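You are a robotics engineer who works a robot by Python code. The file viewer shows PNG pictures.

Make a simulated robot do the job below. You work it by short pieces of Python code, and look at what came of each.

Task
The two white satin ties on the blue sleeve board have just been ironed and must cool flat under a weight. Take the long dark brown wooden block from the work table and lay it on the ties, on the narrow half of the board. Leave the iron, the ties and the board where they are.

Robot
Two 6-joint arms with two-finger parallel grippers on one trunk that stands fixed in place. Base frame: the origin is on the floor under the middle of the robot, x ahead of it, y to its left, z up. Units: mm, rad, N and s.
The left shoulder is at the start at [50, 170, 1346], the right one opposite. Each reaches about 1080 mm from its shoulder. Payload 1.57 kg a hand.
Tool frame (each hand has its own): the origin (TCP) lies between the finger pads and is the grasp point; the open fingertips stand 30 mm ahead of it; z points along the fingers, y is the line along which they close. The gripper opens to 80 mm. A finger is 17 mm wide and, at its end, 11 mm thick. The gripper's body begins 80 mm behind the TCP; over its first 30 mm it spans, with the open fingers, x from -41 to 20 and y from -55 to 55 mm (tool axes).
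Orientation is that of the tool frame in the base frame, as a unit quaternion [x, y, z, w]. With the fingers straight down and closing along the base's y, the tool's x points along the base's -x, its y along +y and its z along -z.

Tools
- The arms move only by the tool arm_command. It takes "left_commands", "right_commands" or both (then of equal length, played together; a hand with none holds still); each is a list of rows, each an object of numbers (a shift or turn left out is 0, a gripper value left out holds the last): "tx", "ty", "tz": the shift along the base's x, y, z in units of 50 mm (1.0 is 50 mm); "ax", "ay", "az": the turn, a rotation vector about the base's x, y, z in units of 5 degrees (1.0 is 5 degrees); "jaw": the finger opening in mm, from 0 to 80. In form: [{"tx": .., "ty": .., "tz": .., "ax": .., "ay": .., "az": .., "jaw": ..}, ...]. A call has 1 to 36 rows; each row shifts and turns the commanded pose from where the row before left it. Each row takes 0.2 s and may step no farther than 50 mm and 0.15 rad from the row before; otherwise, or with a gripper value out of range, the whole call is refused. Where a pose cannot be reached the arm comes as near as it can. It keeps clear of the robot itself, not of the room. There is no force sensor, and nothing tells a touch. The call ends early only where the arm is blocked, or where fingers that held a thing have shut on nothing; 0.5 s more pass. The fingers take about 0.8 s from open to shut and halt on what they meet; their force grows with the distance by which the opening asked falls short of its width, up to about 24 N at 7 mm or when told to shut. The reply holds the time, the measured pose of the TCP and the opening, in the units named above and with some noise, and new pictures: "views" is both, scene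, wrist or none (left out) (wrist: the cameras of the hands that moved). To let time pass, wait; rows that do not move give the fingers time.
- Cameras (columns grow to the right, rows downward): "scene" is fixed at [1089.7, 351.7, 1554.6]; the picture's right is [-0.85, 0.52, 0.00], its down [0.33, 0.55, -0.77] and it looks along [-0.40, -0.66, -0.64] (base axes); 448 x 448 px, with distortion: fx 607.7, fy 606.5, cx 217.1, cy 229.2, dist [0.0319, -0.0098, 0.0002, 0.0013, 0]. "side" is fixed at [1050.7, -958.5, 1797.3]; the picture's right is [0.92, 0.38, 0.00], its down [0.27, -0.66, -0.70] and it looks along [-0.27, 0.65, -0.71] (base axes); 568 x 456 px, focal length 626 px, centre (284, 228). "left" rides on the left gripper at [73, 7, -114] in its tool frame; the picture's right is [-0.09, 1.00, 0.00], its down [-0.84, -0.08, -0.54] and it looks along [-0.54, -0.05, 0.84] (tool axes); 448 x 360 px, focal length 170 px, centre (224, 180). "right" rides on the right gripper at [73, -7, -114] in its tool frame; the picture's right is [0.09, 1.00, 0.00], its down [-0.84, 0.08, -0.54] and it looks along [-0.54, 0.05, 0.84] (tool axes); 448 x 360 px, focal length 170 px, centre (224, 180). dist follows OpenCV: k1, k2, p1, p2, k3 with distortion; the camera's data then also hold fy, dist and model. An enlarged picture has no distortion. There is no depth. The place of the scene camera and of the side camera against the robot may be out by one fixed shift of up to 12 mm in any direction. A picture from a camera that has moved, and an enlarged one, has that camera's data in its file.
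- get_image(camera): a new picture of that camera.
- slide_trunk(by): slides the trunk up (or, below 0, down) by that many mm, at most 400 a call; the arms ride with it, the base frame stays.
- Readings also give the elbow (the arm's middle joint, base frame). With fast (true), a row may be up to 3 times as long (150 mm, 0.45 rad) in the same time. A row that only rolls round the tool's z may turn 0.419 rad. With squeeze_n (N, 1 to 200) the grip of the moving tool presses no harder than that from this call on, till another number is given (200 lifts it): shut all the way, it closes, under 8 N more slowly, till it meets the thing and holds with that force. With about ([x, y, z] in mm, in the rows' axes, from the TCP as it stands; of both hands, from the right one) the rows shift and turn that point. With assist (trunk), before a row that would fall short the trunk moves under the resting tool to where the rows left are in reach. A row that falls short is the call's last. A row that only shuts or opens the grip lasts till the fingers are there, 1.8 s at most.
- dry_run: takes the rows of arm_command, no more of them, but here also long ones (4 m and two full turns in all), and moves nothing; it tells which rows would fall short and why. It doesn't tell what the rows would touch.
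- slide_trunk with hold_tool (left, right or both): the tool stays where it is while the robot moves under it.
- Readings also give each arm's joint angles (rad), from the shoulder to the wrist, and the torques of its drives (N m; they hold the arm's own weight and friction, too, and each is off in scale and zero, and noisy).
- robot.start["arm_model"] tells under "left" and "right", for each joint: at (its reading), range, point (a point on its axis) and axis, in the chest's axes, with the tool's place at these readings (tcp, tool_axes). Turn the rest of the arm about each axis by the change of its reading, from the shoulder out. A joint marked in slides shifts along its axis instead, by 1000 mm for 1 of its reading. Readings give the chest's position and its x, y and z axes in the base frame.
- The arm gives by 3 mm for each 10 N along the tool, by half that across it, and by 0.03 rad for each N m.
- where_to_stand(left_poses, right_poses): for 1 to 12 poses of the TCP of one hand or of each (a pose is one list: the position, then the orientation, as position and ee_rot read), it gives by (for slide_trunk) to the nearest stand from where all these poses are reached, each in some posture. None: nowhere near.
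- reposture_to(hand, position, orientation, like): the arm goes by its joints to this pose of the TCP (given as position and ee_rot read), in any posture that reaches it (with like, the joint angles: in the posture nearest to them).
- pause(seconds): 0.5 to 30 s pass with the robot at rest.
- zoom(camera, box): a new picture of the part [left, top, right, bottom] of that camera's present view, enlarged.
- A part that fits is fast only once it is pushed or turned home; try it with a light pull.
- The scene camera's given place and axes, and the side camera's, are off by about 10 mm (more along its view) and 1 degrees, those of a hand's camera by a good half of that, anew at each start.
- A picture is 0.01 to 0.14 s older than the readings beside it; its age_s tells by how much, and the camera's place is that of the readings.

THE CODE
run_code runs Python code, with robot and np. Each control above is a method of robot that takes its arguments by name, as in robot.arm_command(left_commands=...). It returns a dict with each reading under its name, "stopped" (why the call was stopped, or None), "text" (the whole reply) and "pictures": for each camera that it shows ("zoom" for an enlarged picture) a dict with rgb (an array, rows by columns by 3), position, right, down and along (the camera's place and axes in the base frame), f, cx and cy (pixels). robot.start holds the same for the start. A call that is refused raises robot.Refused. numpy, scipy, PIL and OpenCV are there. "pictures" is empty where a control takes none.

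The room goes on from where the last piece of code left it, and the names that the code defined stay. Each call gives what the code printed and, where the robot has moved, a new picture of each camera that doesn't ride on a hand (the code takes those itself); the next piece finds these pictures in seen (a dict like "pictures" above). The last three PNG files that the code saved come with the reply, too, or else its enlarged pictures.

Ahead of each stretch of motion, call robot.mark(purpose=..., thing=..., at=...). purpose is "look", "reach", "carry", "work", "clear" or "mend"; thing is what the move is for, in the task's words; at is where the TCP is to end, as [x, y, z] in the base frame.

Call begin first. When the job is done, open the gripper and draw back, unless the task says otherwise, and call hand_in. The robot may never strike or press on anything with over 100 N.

Request:
begin()

```text
The code runs in /workdir/runs/start0.
time_s: 0.0
left_position: [793.5, 169.2, 1123.8]
left_ee_rot: [0.0, 1.0, 0.0, -0.001]
left_grip_width: 80.1
left_joint angles: [0.0, 0.0, 0.154, 0.188, 0.0, -1.571, 0.0]
left_joint torques: [0.05, 0.09, -0.18, 0.0, -0.01, 0.01, 0.01]
left_elbow: [693.5, 170.1, 1347.7]
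right_position: [655.4, -489.1, 1123.4]
right_ee_rot: [0.0, 1.0, -0.001, 0.001]
right_grip_width: 80.0
right_joint angles: [0.485, 0.0, 0.15, 0.133, 0.0, -1.569, -0.485]
right_joint torques: [-0.13, 0.08, -0.32, -0.47, 0.0, -0.03, 0.0]
right_elbow: [566.3, -443.3, 1349.7]
trunk travel left (down, up): [-851.0, 119.0]
chest position: [2.5, -1.2, 1345.3]
chest axes: [[1.0, 0.0, -0.0016], [0.0, 1.0, 0.0005], [0.0016, -0.0005, 1.0]]
at 0 s; pictures: scene, side
```

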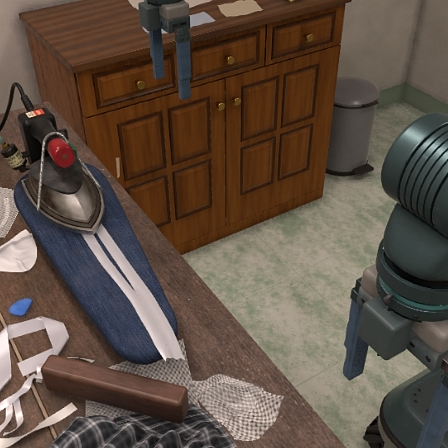

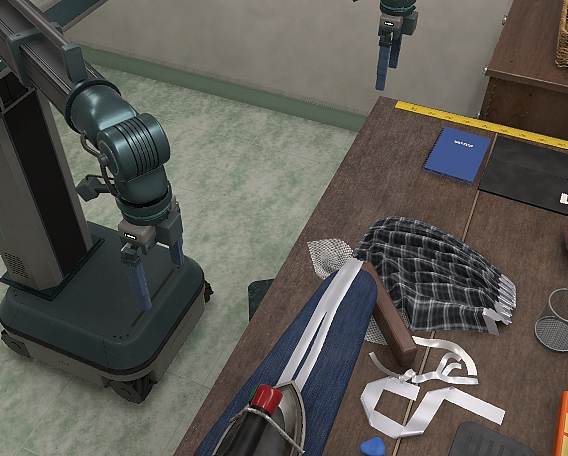

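```python
from PIL import Image
import cv2, json
print(robot.start.keys())
print(robot.start['arm_model'])
P=robot.start['pictures']
for k,v in P.items():
    print(k,{a:b for a,b in v.items() if a!='rgb'})
z1=robot.zoom(camera='scene',box=[20,280,240,448])['pictures']['zoom']
z2=robot.zoom(camera='side',box=[300,230,460,390])['pictures']['zoom']
for z in (z1,z2): print(z['rgb'].shape,{a:b for a,b in z.items() if a!='rgb'})
```

```text
dict_keys(['stopped', 'text', 'time_s', 'left_position', 'left_ee_rot', 'left_grip_width', 'left_joint angles', 'left_joint torques', 'left_elbow', 'right_position', 'right_ee_rot', 'right_grip_width', 'right_joint angles', 'right_joint torques', 'right_elbow', 'trunk travel left (down, up)', 'chest position', 'chest axes', 'pictures', 'arm_model'])
{'left': {'at': [0.0, 0.0, 0.15289, 0.18884, 0.0, -1.57027, 0.0], 'range': [[-1.8675, 1.8675], [0.0, 0.0], [0.0, 0.24435], [0.0, 0.24435], [-2.86234, 2.86234], [-2.00713, 2.00713], [-3.00197, 3.00197]], 'point': [[48.0, 170.6, -109.3], [47.9, 170.7, 0.7], [480.8, 170.7, 1.4], [689.6, 170.7, 1.7], [689.6, 170.7, 1.7], [789.6, 170.7, 1.9], [789.8, 170.6, -63.1]], 'axis': [[-0.0016, 0.0005, 1.0], [0.0, 0.0, 0.0], [1.0, 0.0, 0.0016], [1.0, 0.0, 0.0016], [-1.0, 0.0, -0.0016], [0.0, -1.0, 0.0004], [-0.0021, 0.0004, 1.0]], 'slides': [False, False, True, True, False, False, False], 'tcp': [790.1, 170.6, -218.1], 'tool_axes': [[-1.0, 0.0, -0.0021], [0.0, 1.0, -0.0004], [0.0021, -0.0004, -1.0]]}, 'right': {'at': [0.48503, 0.00017, 0.1501, 0.1323, -0.0007, -1.56888, -0.4845], 'range': [[-1.8675, 1.8675], [0.0, 0.0], [0.0, 0.24435], [0.0, 0.24435], [-2.86234, 2.86234], [-2.00713, 2.00713], [-3.00197, 3.00197]], 'point': [[48.0, -169.4, -109.1], [47.9, -169.3, 0.9], [428.3, -369.8, 1.6], [562.9, -440.8, 1.8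], [562.9, -440.8, 1.8], [651.4, -487.5, 2.0], [651.6, -487.6, -63.0]], 'axis': [[0.0016, -0.0005, -1.0], [0.0, 0.0, 0.0], [0.8846, -0.4663, 0.0016], [0.8846, -0.4663, 0.0016], [0.8846, -0.4663, 0.0016], [-0.4663, -0.8846, 0.0004], [0.0029, -0.002, -1.0]], 'slides': [False, False, True, True, False, False, False], 'tcp': [652.1, -487.9, -218.0], 'tool_axes': [[-1.0, 0.0005, -0.0029], [0.0005, 1.0, -0.002], [0.0029, -0.002, -1.0]]}}
scene {'position': array([1089.7,  351.7, 1554.6]), 'right': array([-0.8542,  0.52  ,  0.    ]), 'down': array([ 0.3321,  0.5455, -0.7695]), 'along': array([-0.4001, -0.6573, -0.6386]), 'f': 607.7, 'cx': 217.1, 'cy': 229.2, 'fy': 606.5, 'dist': array([ 0.0319, -0.0098,  0.0002,  0.0013,  0.    ]), 'model': 'radial', 'age_s': 0.019}
right {'position': array([ 582.9, -494.3, 1239.1]), 'right': array([-9.230e-02,  9.957e-01,  5.000e-04]), 'down': array([0.8379, 0.0774, 0.5403]), 'along': array([ 0.5379,  0.0502, -0.8415]), 'f': 170.3, 'cx': 224.0, 'cy': 180.0, 'age_s': 0.028}
left {'position': array([ 721.3,  177.1, 1236. ]), 'right': array([9.310e-02, 9.957e-01, 3.000e-04]), 'down': array([ 0.8367, -0.0784,  0.542 ]), 'along': array([ 0.5397, -0.0502, -0.8404]), 'f': 170.3, 'cx': 224.0, 'cy': 180.0, 'age_s': 0.025}
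side {'position': array([1050.7, -958.5, 1797.3]), 'right': array([0.9232, 0.3844, 0.    ]), 'down': array([ 0.2732, -0.656 , -0.7036]), 'along': array([-0.2705,  0.6495, -0.7106]), 'f': 626.4, 'cx': 284.0, 'cy': 228.0, 'age_s': 0.044}
(448, 448, 3) {'position': array([1089.7,  351.7, 1554.6]), 'right': array([-0.8542,  0.52  ,  0.    ]), 'down': array([ 0.3321,  0.5455, -0.7695]), 'along': array([-0.4001, -0.6573, -0.6386]), 'f': 1239.9, 'cx': 401.3, 'cy': -23.7, 'age_s': 0.019}
(456, 568, 3) {'position': array([1050.7, -958.5, 1797.3]), 'right': array([0.9232, 0.3844, 0.    ]), 'down': array([ 0.2732, -0.656 , -0.7036]), 'along': array([-0.2705,  0.6495, -0.7106]), 'f': 1785.3, 'cx': 10.4, 'cy': -5.7, 'age_s': 0.044}
at 0 s; pictures: 002_zoom.png, 003_zoom.png
```

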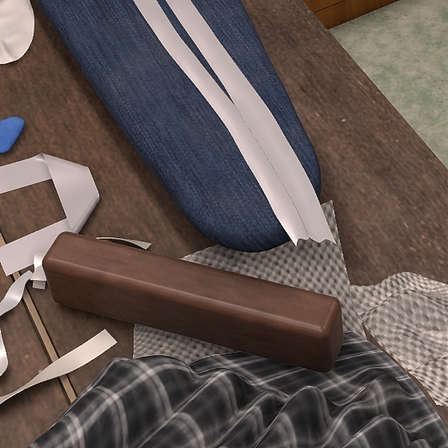

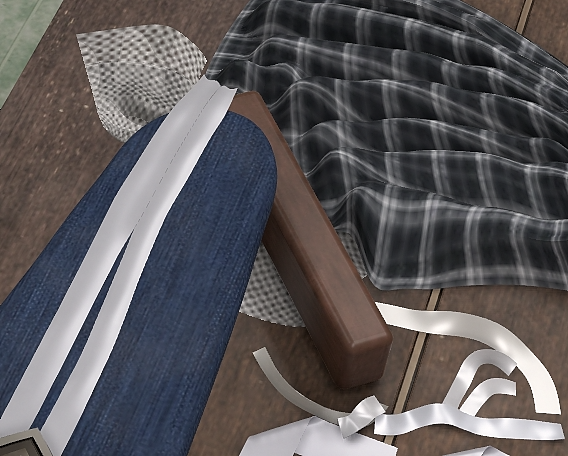

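```python
l0=robot.get_image(camera='left')['pictures']['left']
r0=robot.get_image(camera='right')['pictures']['right']
def save(p,name,s=2):
    im=Image.fromarray(p['rgb'].astype(np.uint8)); im=im.resize((im.width*s,im.height*s),Image.LANCZOS); im.save(name)
save(l0,'l0.png'); save(r0,'r0.png')
save(P['scene'],'sc.png')
```

```text
at 0 s; pictures: l0.png, r0.png, sc.png
```

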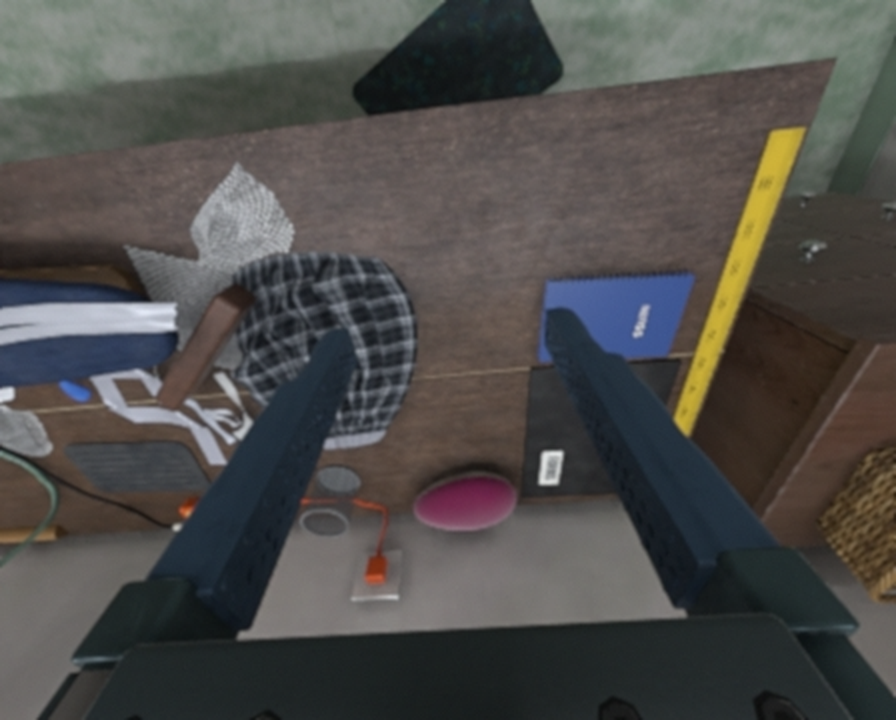

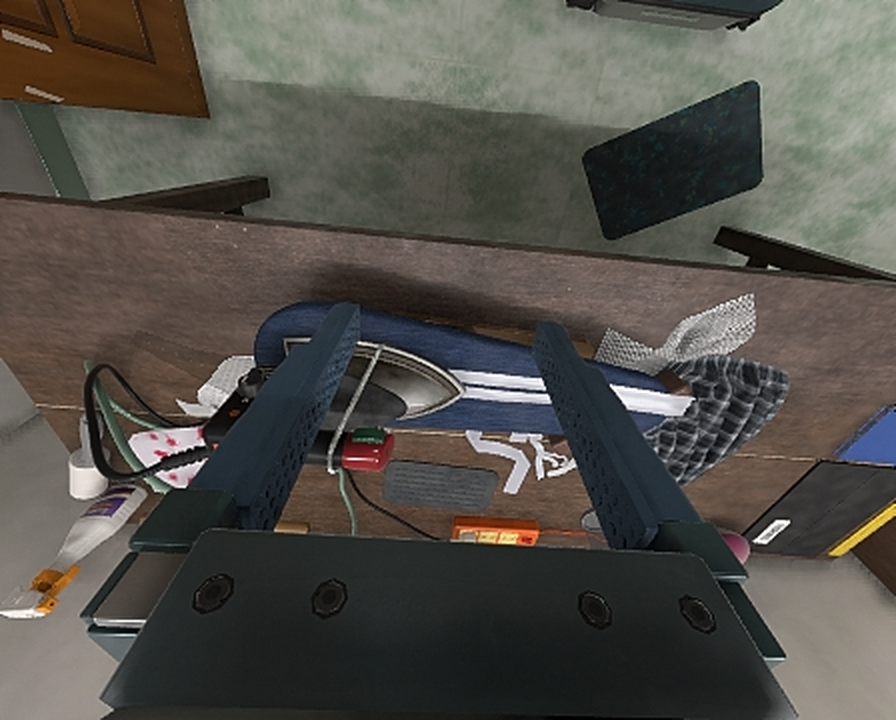

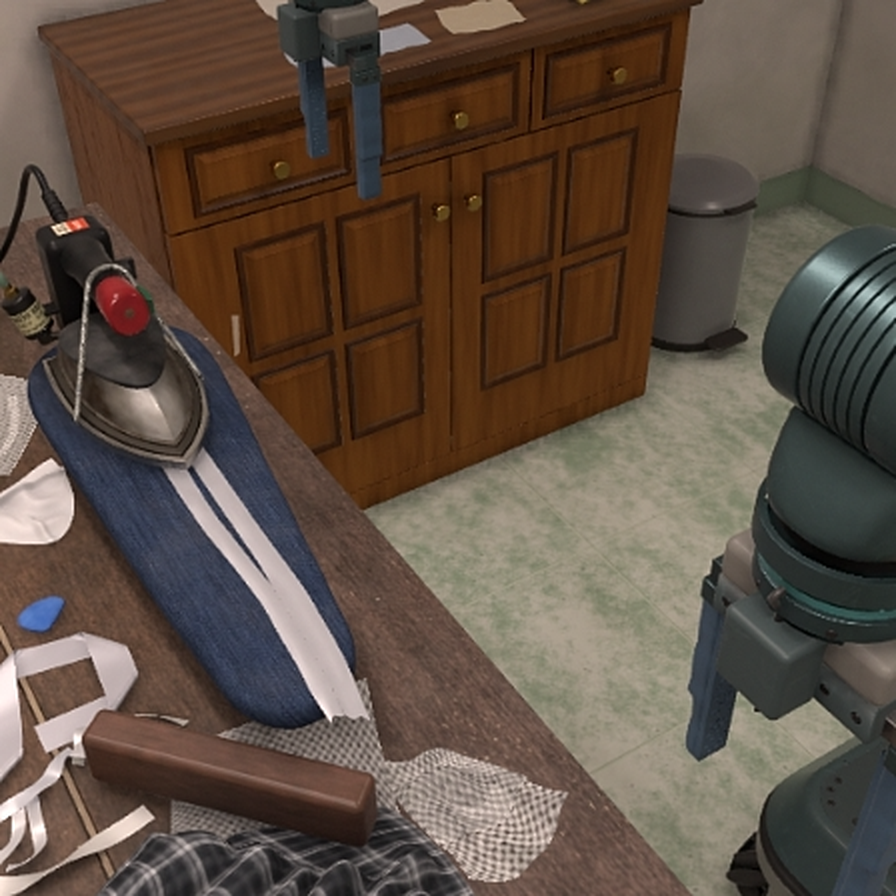

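```python
def Z(cam,box,name=None,s=2):
    z=robot.zoom(camera=cam,box=box)['pictures']['zoom']
    if name: save(z,name,s)
    return z
za=Z('scene',[30,300,200,448],'za.png')
zb=Z('side',[325,250,445,380],'zb.png')
zc=Z('left',[40,110,160,220],'zc.png')
for z in (za,zb,zc): print(z['rgb'].shape,z['f'],z['cx'],z['cy'])
```

```text
(448, 448, 3) 1605.0 493.0 -157.9
(456, 568, 3) 2197.3 -70.3 -77.2
(360, 448, 3) 557.4 629.8 229.1
at 0 s; pictures: za.png, zb.png, zc.png
```

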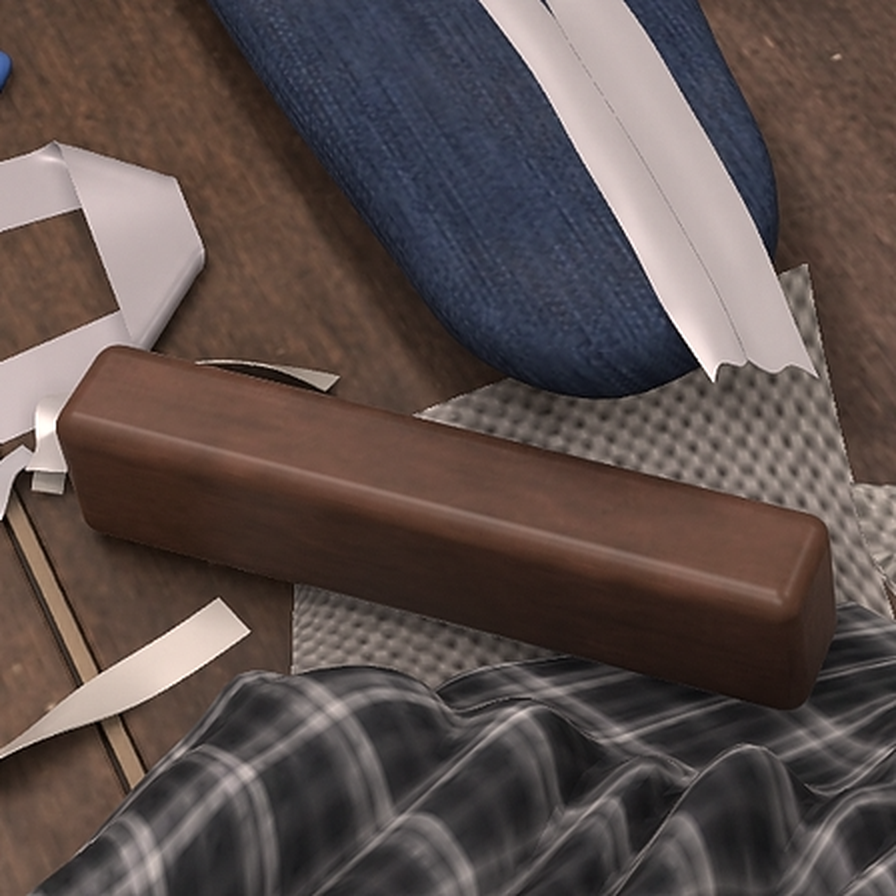

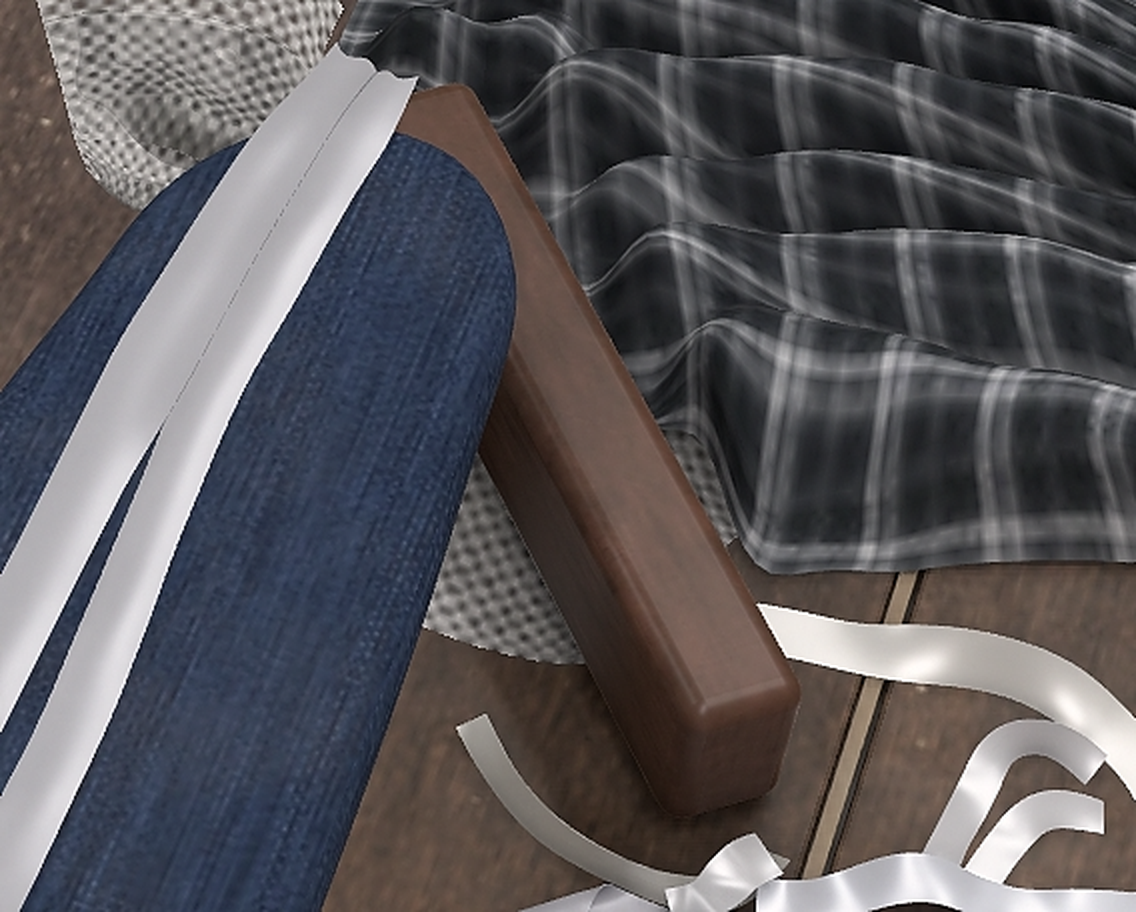

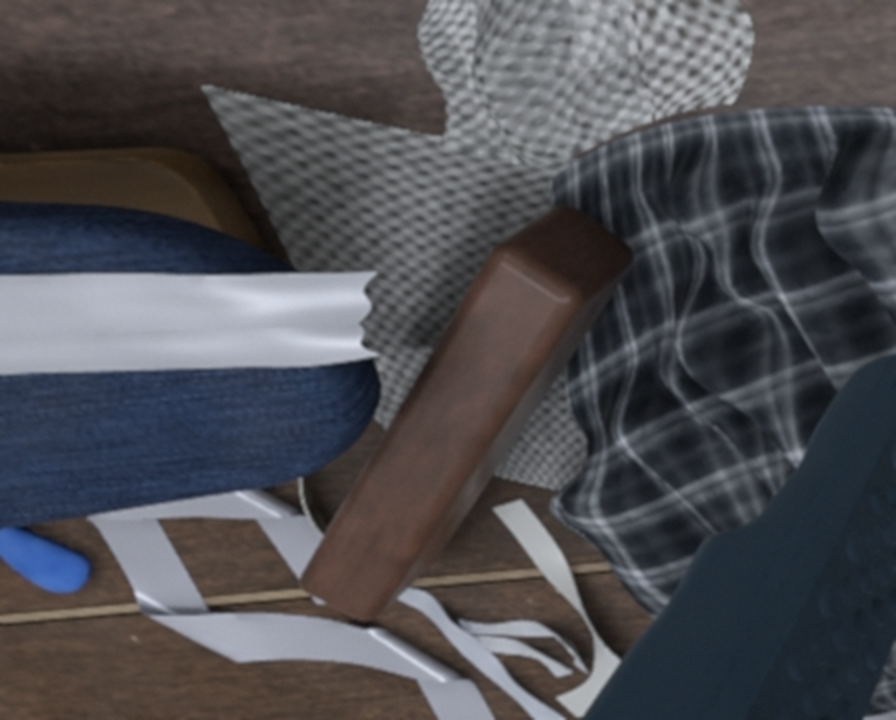

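```python
def ray(p,uv,s=2):
    u=(uv[0]+0.5)/s-0.5; v=(uv[1]+0.5)/s-0.5
    d=p['along']+p['right']*(u-p['cx'])/p['f']+p['down']*(v-p['cy'])/p.get('fy',p['f'])
    return np.array(p['position'],float),d/np.linalg.norm(d)
def tri(*obs):
    A=np.zeros((3,3));b=np.zeros(3);rs=[ray(*o) for o in obs]
    for o,d in rs:
        M=np.eye(3)-np.outer(d,d);A+=M;b+=M@o
    x=np.linalg.solve(A,b)
    return x.round(1),[round(float(np.linalg.norm(np.cross(x-o,d))),1) for o,d in rs]
def onz(p,uv,z,s=2):
    o,d=ray(p,uv,s);return (o+d*(z-o[2])/d[2]).round(1)
def proj(p,x,s=2):
    d=np.array(x)-p['position'];w=d@p['along']
    return np.array([((d@p['right'])/w*p['f']+p['cx']+.5)*s-.5,((d@p['down'])/w*p.get('fy',p['f'])+p['cy']+.5)*s-.5])
F={'tieA':[(za,(815,378)),(zb,(338,44)),(zc,(378,271))],
'tieB':[(za,(713,381)),(zb,(418,77)),(zc,(379,355))],
'mesh':[(za,(807,264)),(zc,(203,86))],
'rib1':[(za,(219,598)),(zc,(494,508))],
'rib2':[(za,(250,631)),(zc,(523,500))],
'thin1':[(za,(340,376)),(zb,(486,713))],
'thin2':[(za,(329,390)),(zb,(456,727))],
'bF-':[(za,(105,343)),(zb,(690,715)),(zc,(302,583))],
'bF+':[(za,(55,420)),(zb,(800,685)),(zc,(372,622))],
'bN-':[(za,(828,518)),(zc,(497,248))],
'bN+':[(za,(790,612)),(zb,(468,84)),(zc,(575,300))]}
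for k,v in F.items(): print(k,*tri(*v), tri(*v[:2]) if len(v)>2 else '')
zd=Z('scene',[30,170,230,370],'zd.png')
ze=Z('side',[220,245,410,435],'ze.png')
zf=Z('right',[210,130,370,260],'zf.png')
```

```text
tieA [ 850.1 -135.2  873.6] [5.7, 4.3, 7.3] (array([ 851.4, -130.8,  869.7]), [2.2, 2.2])
tieB [ 876.5 -144.2  880.9] [6.7, 3.8, 7.3] (array([ 877.1, -139.5,  875.9]), [2.4, 2.4])
mesh [ 797.7 -237.1  788.1] [7.6, 7.6] 
rib1 [ 997.9 -213.3  793.3] [7.3, 7.3] 
rib2 [ 994.7 -198.1  793.3] [6.7, 6.7] 
thin1 [ 943.9 -269.   779.7] [4.9, 4.9] 
thin2 [ 942.  -272.2  772.1] [0.3, 0.3] 
bF- [1002.1 -283.6  832.3] [8.5, 1.9, 8.2] (array([1001.4, -279.7,  823.9]), [1.1, 1.1])
bF+ [1025.4 -263.5  833.4] [8.8, 2.9, 8.0] (array([1024.1, -260.2,  824.8]), [2.6, 2.6])
bN- [ 855.3 -118.5  837.4] [6.0, 6.0] 
bN+ [ 881.1 -100.   834.3] [6.6, 4.9, 6.7] (array([881.6, -95.4, 830. ]), [3.7, 3.7])
at 0 s; pictures: zd.png, ze.png, zf.png
```

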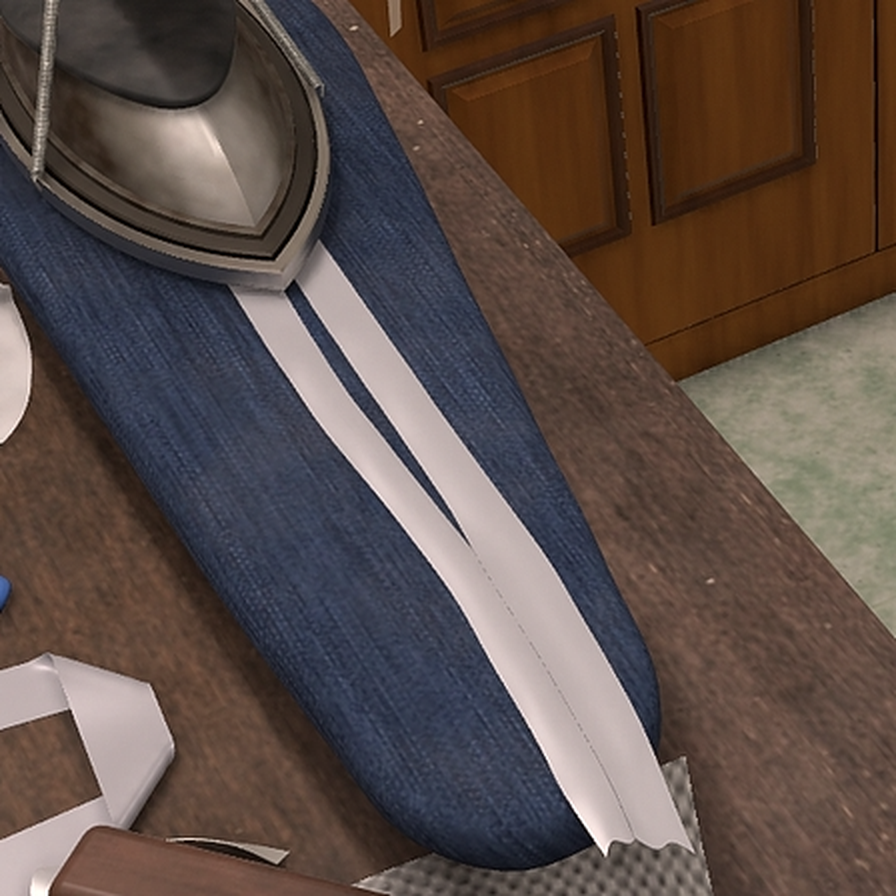

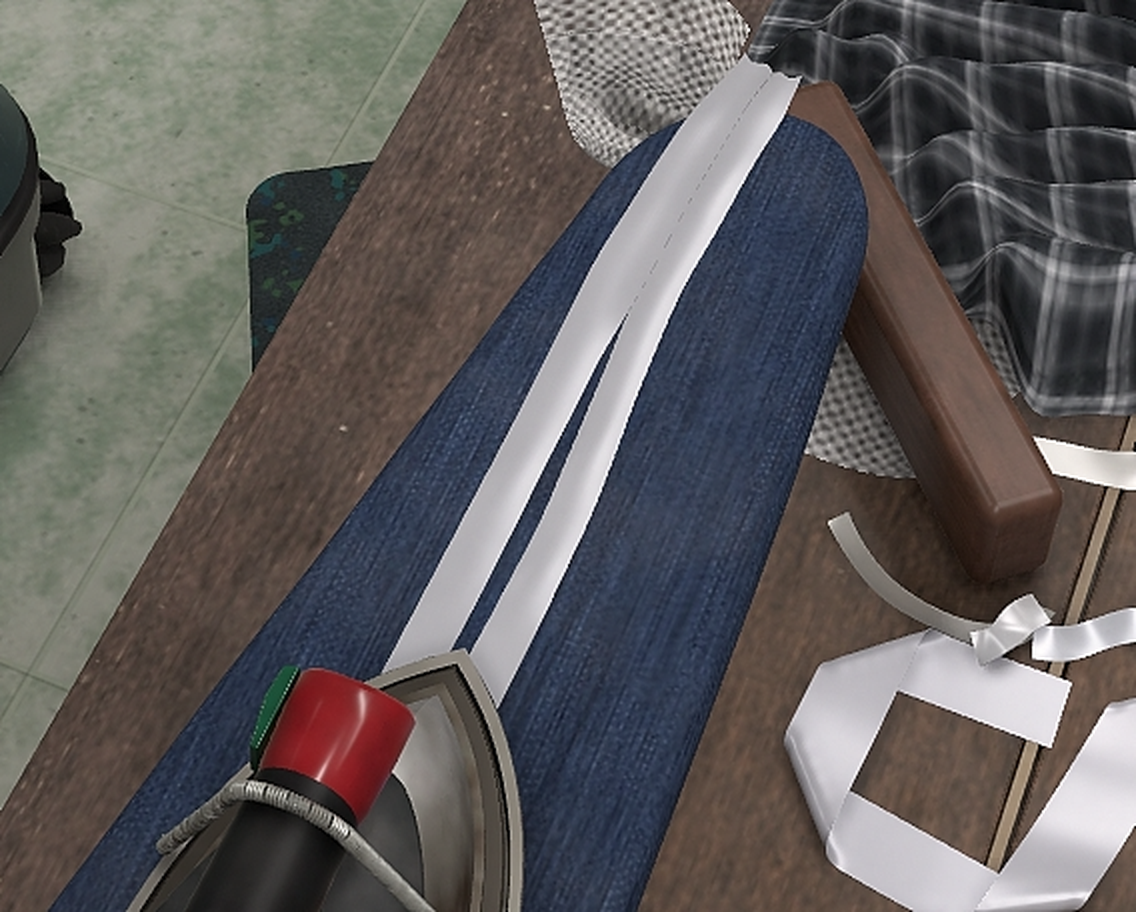

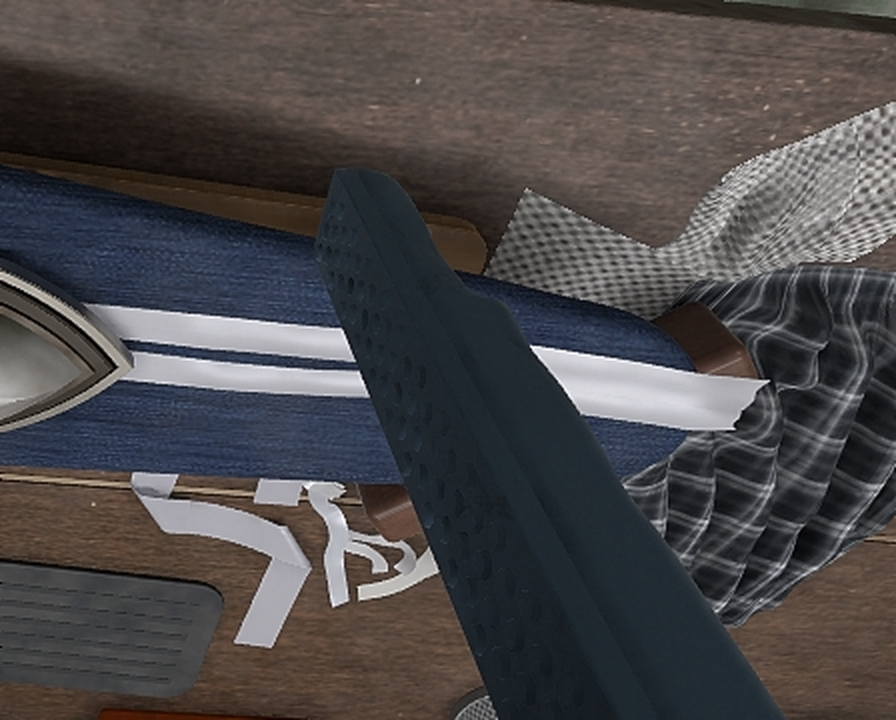

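```python
g1=Z('scene',[130,30,210,110],'g1.png')
g2=Z('side',[110,235,210,320],'g2.png')
g3=Z('side',[345,20,440,100],'g3.png')
from scipy.spatial.transform import Rotation as R
S=robot.start
def tips(hand,S=S):
    p=np.array(S[hand+'_position']);r=R.from_quat(S[hand+'_ee_rot']).as_matrix()
    return {(sx,sy):p+r@np.array([sx*8.5,sy,30]) for sx in(-1,1) for sy in(-51,-40,40,51)}
for nm,g,h in(('g1',g1,'right'),('g2',g2,'right'),('g3',g3,'left')):
    im=cv2.imread(nm+'.png')
    for k,x in tips(h).items():
        uv=proj(g,x);cv2.circle(im,tuple(int(round(a)) for a in uv),3,(0,255,255),-1)
        print(nm,k,x.round(1),uv.round())
    cv2.imwrite(nm+'.png',im)
```

```text
g1 (-1, -51) [ 664.  -540.2 1093.5] [327. 462.]
g1 (-1, -40) [ 664.  -529.2 1093.5] [360. 489.]
g1 (-1, 40) [ 664.  -449.2 1093.3] [613. 698.]
g1 (-1, 51) [ 664.  -438.2 1093.3] [650. 728.]
g1 (1, -51) [ 647.  -540.2 1093.5] [425. 437.]
g1 (1, -40) [ 647.  -529.2 1093.5] [458. 464.]
g1 (1, 40) [ 647.  -449.2 1093.3] [715. 670.]
g1 (1, 51) [ 647.  -438.2 1093.3] [752. 700.]
g2 (-1, -51) [ 664.  -540.2 1093.5] [394. 808.]
g2 (-1, -40) [ 664.  -529.2 1093.5] [438. 746.]
g2 (-1, 40) [ 664.  -449.2 1093.3] [741. 324.]
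g2 (-1, 51) [ 664.  -438.2 1093.3] [780. 270.]
g2 (1, -51) [ 647.  -540.2 1093.5] [282. 768.]
g2 (1, -40) [ 647.  -529.2 1093.5] [327. 707.]
g2 (1, 40) [ 647.  -449.2 1093.3] [634. 289.]
g2 (1, 51) [ 647.  -438.2 1093.3] [674. 235.]
g3 (-1, -51) [ 801.9  118.2 1093.8] [370. 797.]
g3 (-1, -40) [ 801.9  129.2 1093.8] [388. 765.]
g3 (-1, 40) [ 801.9  209.2 1093.8] [512. 546.]
g3 (-1, 51) [ 801.9  220.2 1093.8] [529. 517.]
g3 (1, -51) [ 784.9  118.2 1093.8] [278. 776.]
g3 (1, -40) [ 784.9  129.2 1093.8] [297. 745.]
g3 (1, 40) [ 784.9  209.2 1093.8] [424. 527.]
g3 (1, 51) [ 784.9  220.2 1093.8] [441. 498.]
at 0 s; pictures: g1.png, g2.png, g3.png
```

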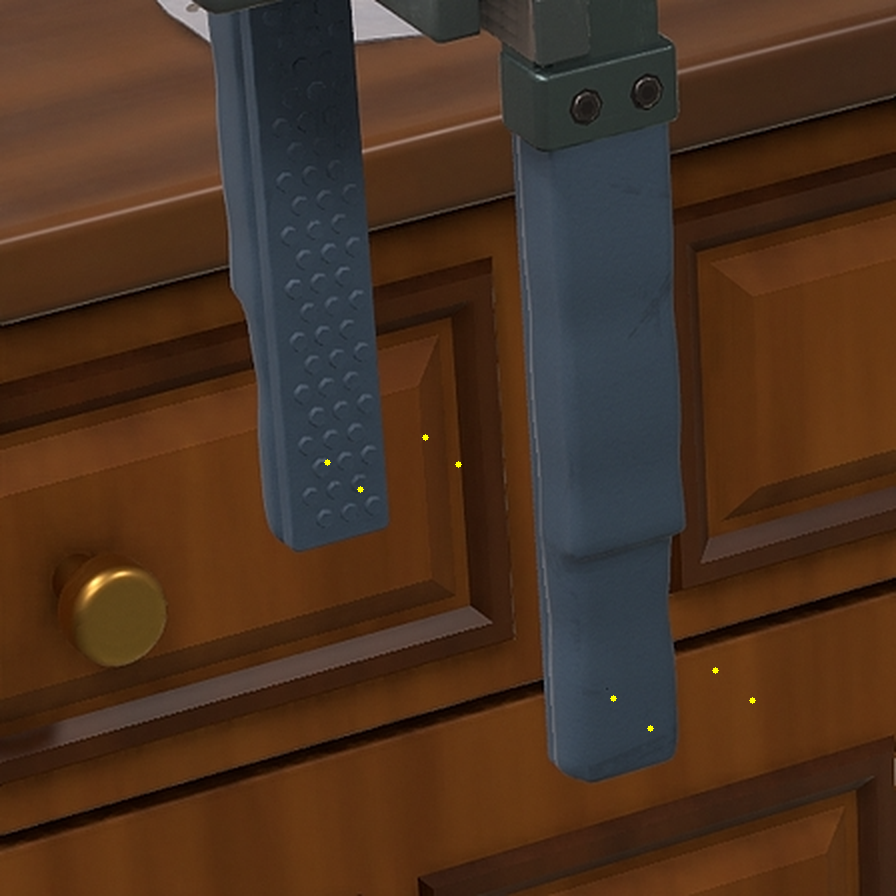

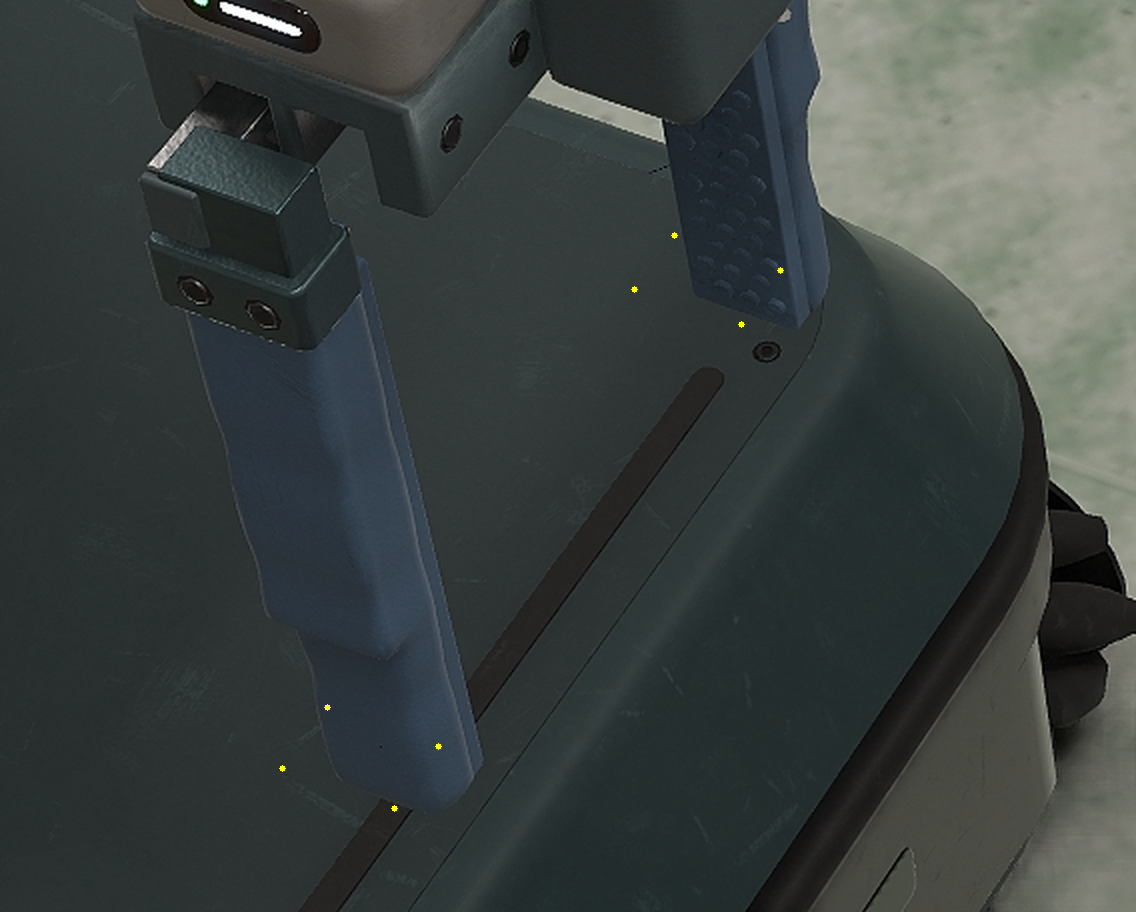

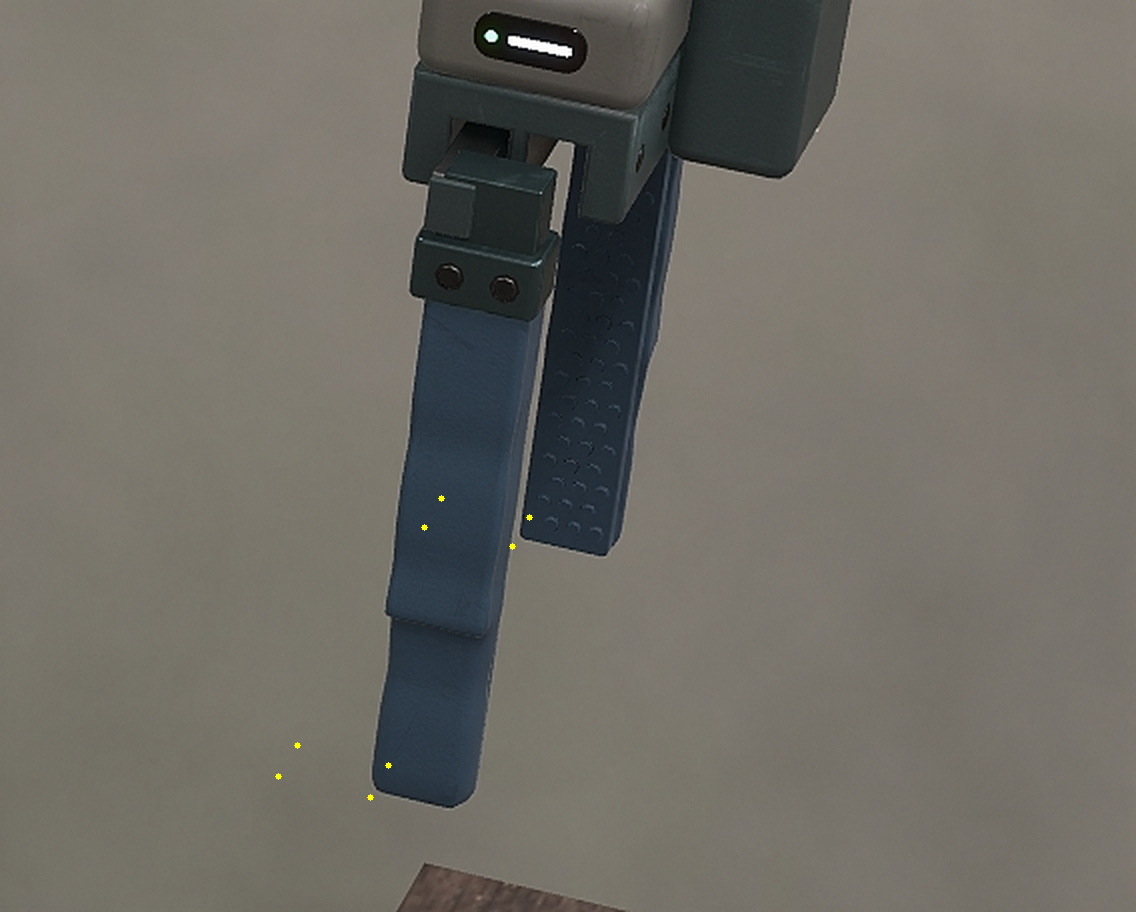

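```python
g4=Z('scene',[320,320,400,400],'g4.png')
g5=Z('left',[140,120,330,230],'g5.png')
g6=Z('right',[140,120,330,230],'g6.png')
for nm,g,h in(('g4',g4,'left'),('g5',g5,'left'),('g6',g6,'right')):
    im=cv2.imread(nm+'.png')
    for k,x in tips(h).items():
        uv=proj(g,x);cv2.circle(im,tuple(int(round(a)) for a in uv),2,(0,255,255),-1)
        print(nm,k,x.round(1),uv.round())
    im=np.clip(255*(im/255.)**0.7,0,255).astype(np.uint8)
    cv2.imwrite(nm+'.png',im)
for g in (l0,zc,g5,r0,zf,g6): print(g['position'],g['along'])
```

```text
g4 (-1, -51) [ 801.9  118.2 1093.8] [359. 579.]
g4 (-1, -40) [ 801.9  129.2 1093.8] [449. 673.]
g4 (-1, 40) [ 801.9  209.2 1093.8] [1179. 1441.]
g4 (-1, 51) [ 801.9  220.2 1093.8] [1292. 1559.]
g4 (1, -51) [ 784.9  118.2 1093.8] [515. 492.]
g4 (1, -40) [ 784.9  129.2 1093.8] [606. 584.]
g4 (1, 40) [ 784.9  209.2 1093.8] [1343. 1332.]
g4 (1, 51) [ 784.9  220.2 1093.8] [1456. 1447.]
g5 (-1, -51) [ 801.9  118.2 1093.8] [149. 360.]
g5 (-1, -40) [ 801.9  129.2 1093.8] [201. 356.]
g5 (-1, 40) [ 801.9  209.2 1093.8] [593. 324.]
g5 (-1, 51) [ 801.9  220.2 1093.8] [648. 319.]
g5 (1, -51) [ 784.9  118.2 1093.8] [126. 286.]
g5 (1, -40) [ 784.9  129.2 1093.8] [182. 281.]
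g5 (1, 40) [ 784.9  209.2 1093.8] [596. 245.]
g5 (1, 51) [ 784.9  220.2 1093.8] [655. 240.]
g6 (-1, -51) [ 664.  -540.2 1093.5] [136. 314.]
g6 (-1, -40) [ 664.  -529.2 1093.5] [190. 318.]
g6 (-1, 40) [ 664.  -449.2 1093.3] [575. 349.]
g6 (-1, 51) [ 664.  -438.2 1093.3] [626. 353.]
g6 (1, -51) [ 647.  -540.2 1093.5] [129. 236.]
g6 (1, -40) [ 647.  -529.2 1093.5] [186. 241.]
g6 (1, 40) [ 647.  -449.2 1093.3] [593. 275.]
g6 (1, 51) [ 647.  -438.2 1093.3] [647. 280.]
[ 721.3  177.1 1236. ] [ 0.5397 -0.0502 -0.8404]
[ 721.3  177.1 1236. ] [ 0.5397 -0.0502 -0.8404]
[ 721.3  177.1 1236. ] [ 0.5397 -0.0502 -0.8404]
[ 582.9 -494.3 1239.1] [ 0.5379  0.0502 -0.8415]
[ 582.9 -494.3 1239.1] [ 0.5379  0.0502 -0.8415]
[ 582.9 -494.3 1239.1] [ 0.5379  0.0502 -0.8415]
at 0 s; pictures: g4.png, g5.png, g6.png
```

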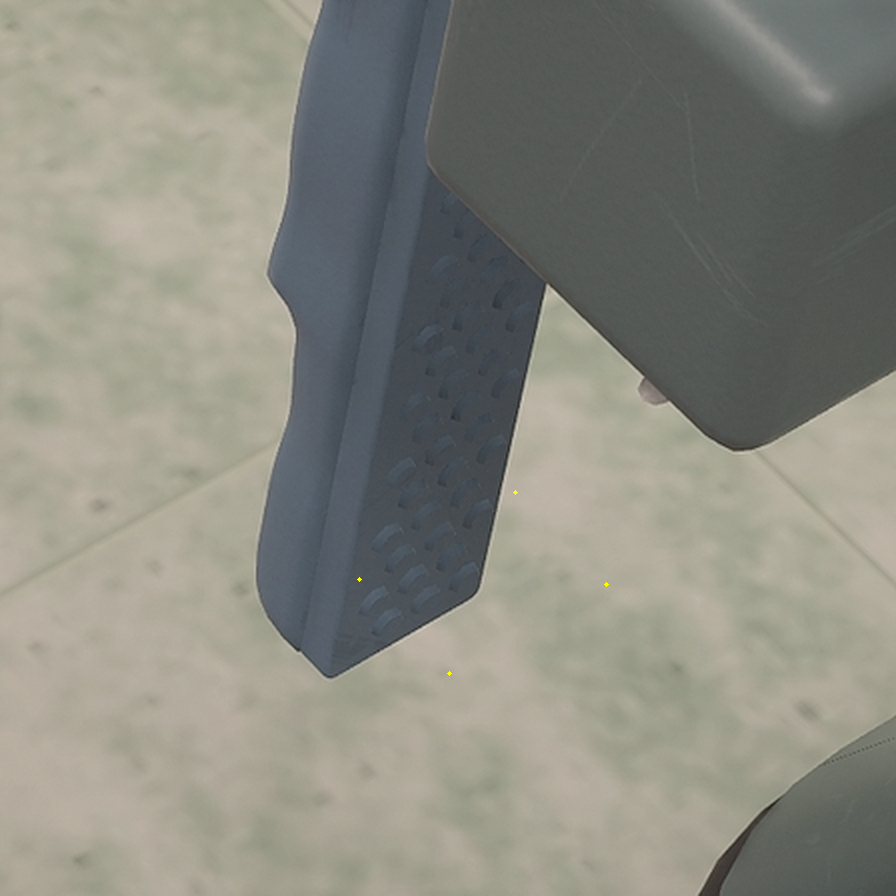

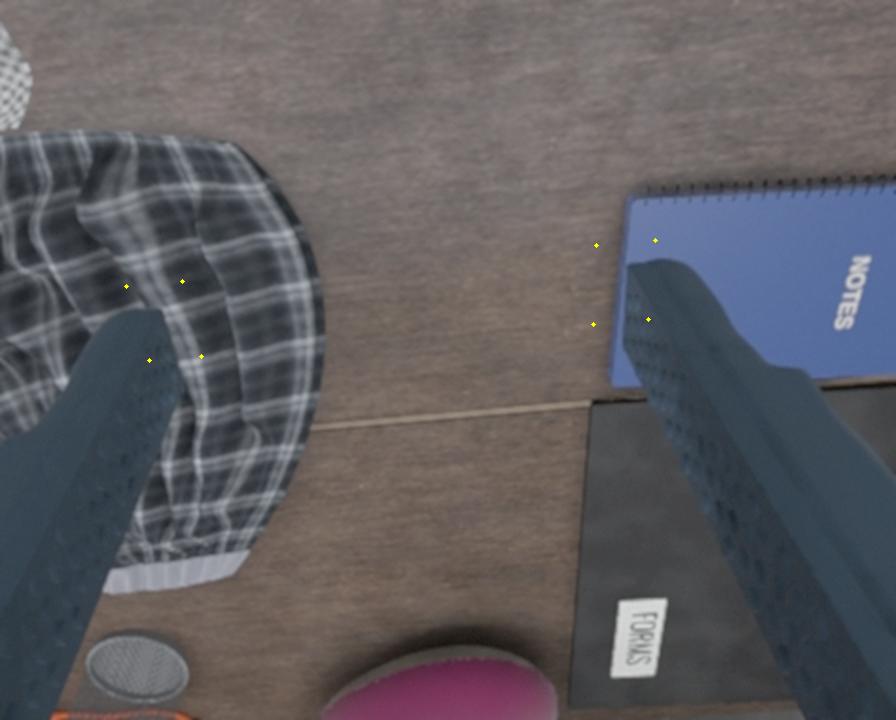

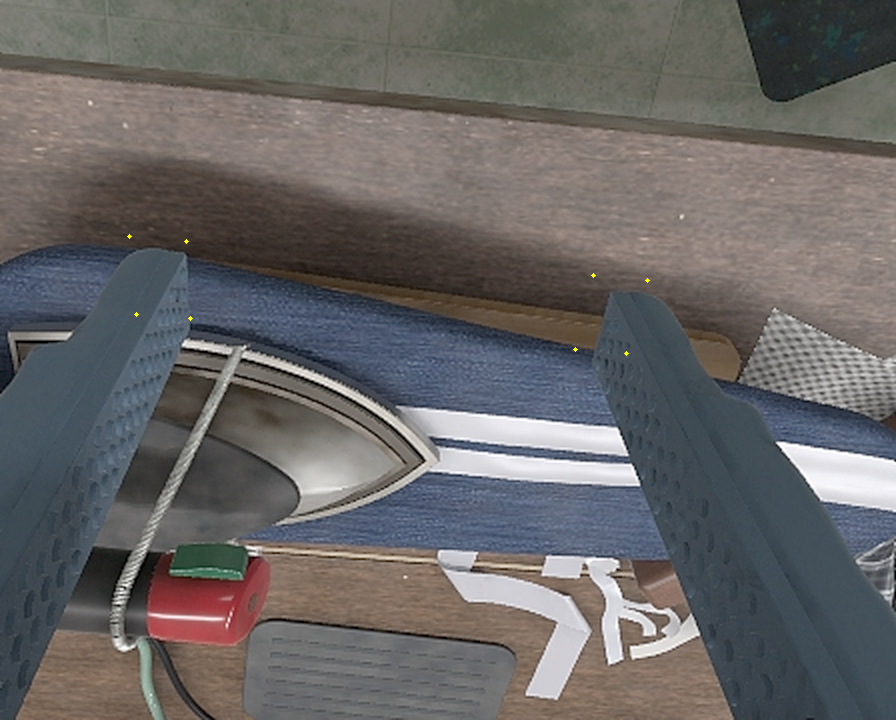

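```python
h1=Z('side',[365,85,505,195],'h1.png')
h2=Z('left',[255,15,435,195],'h2.png')
h3=Z('left',[0,120,130,240],'h3.png')
```

```text
at 0 s; pictures: h1.png, h2.png, h3.png
```

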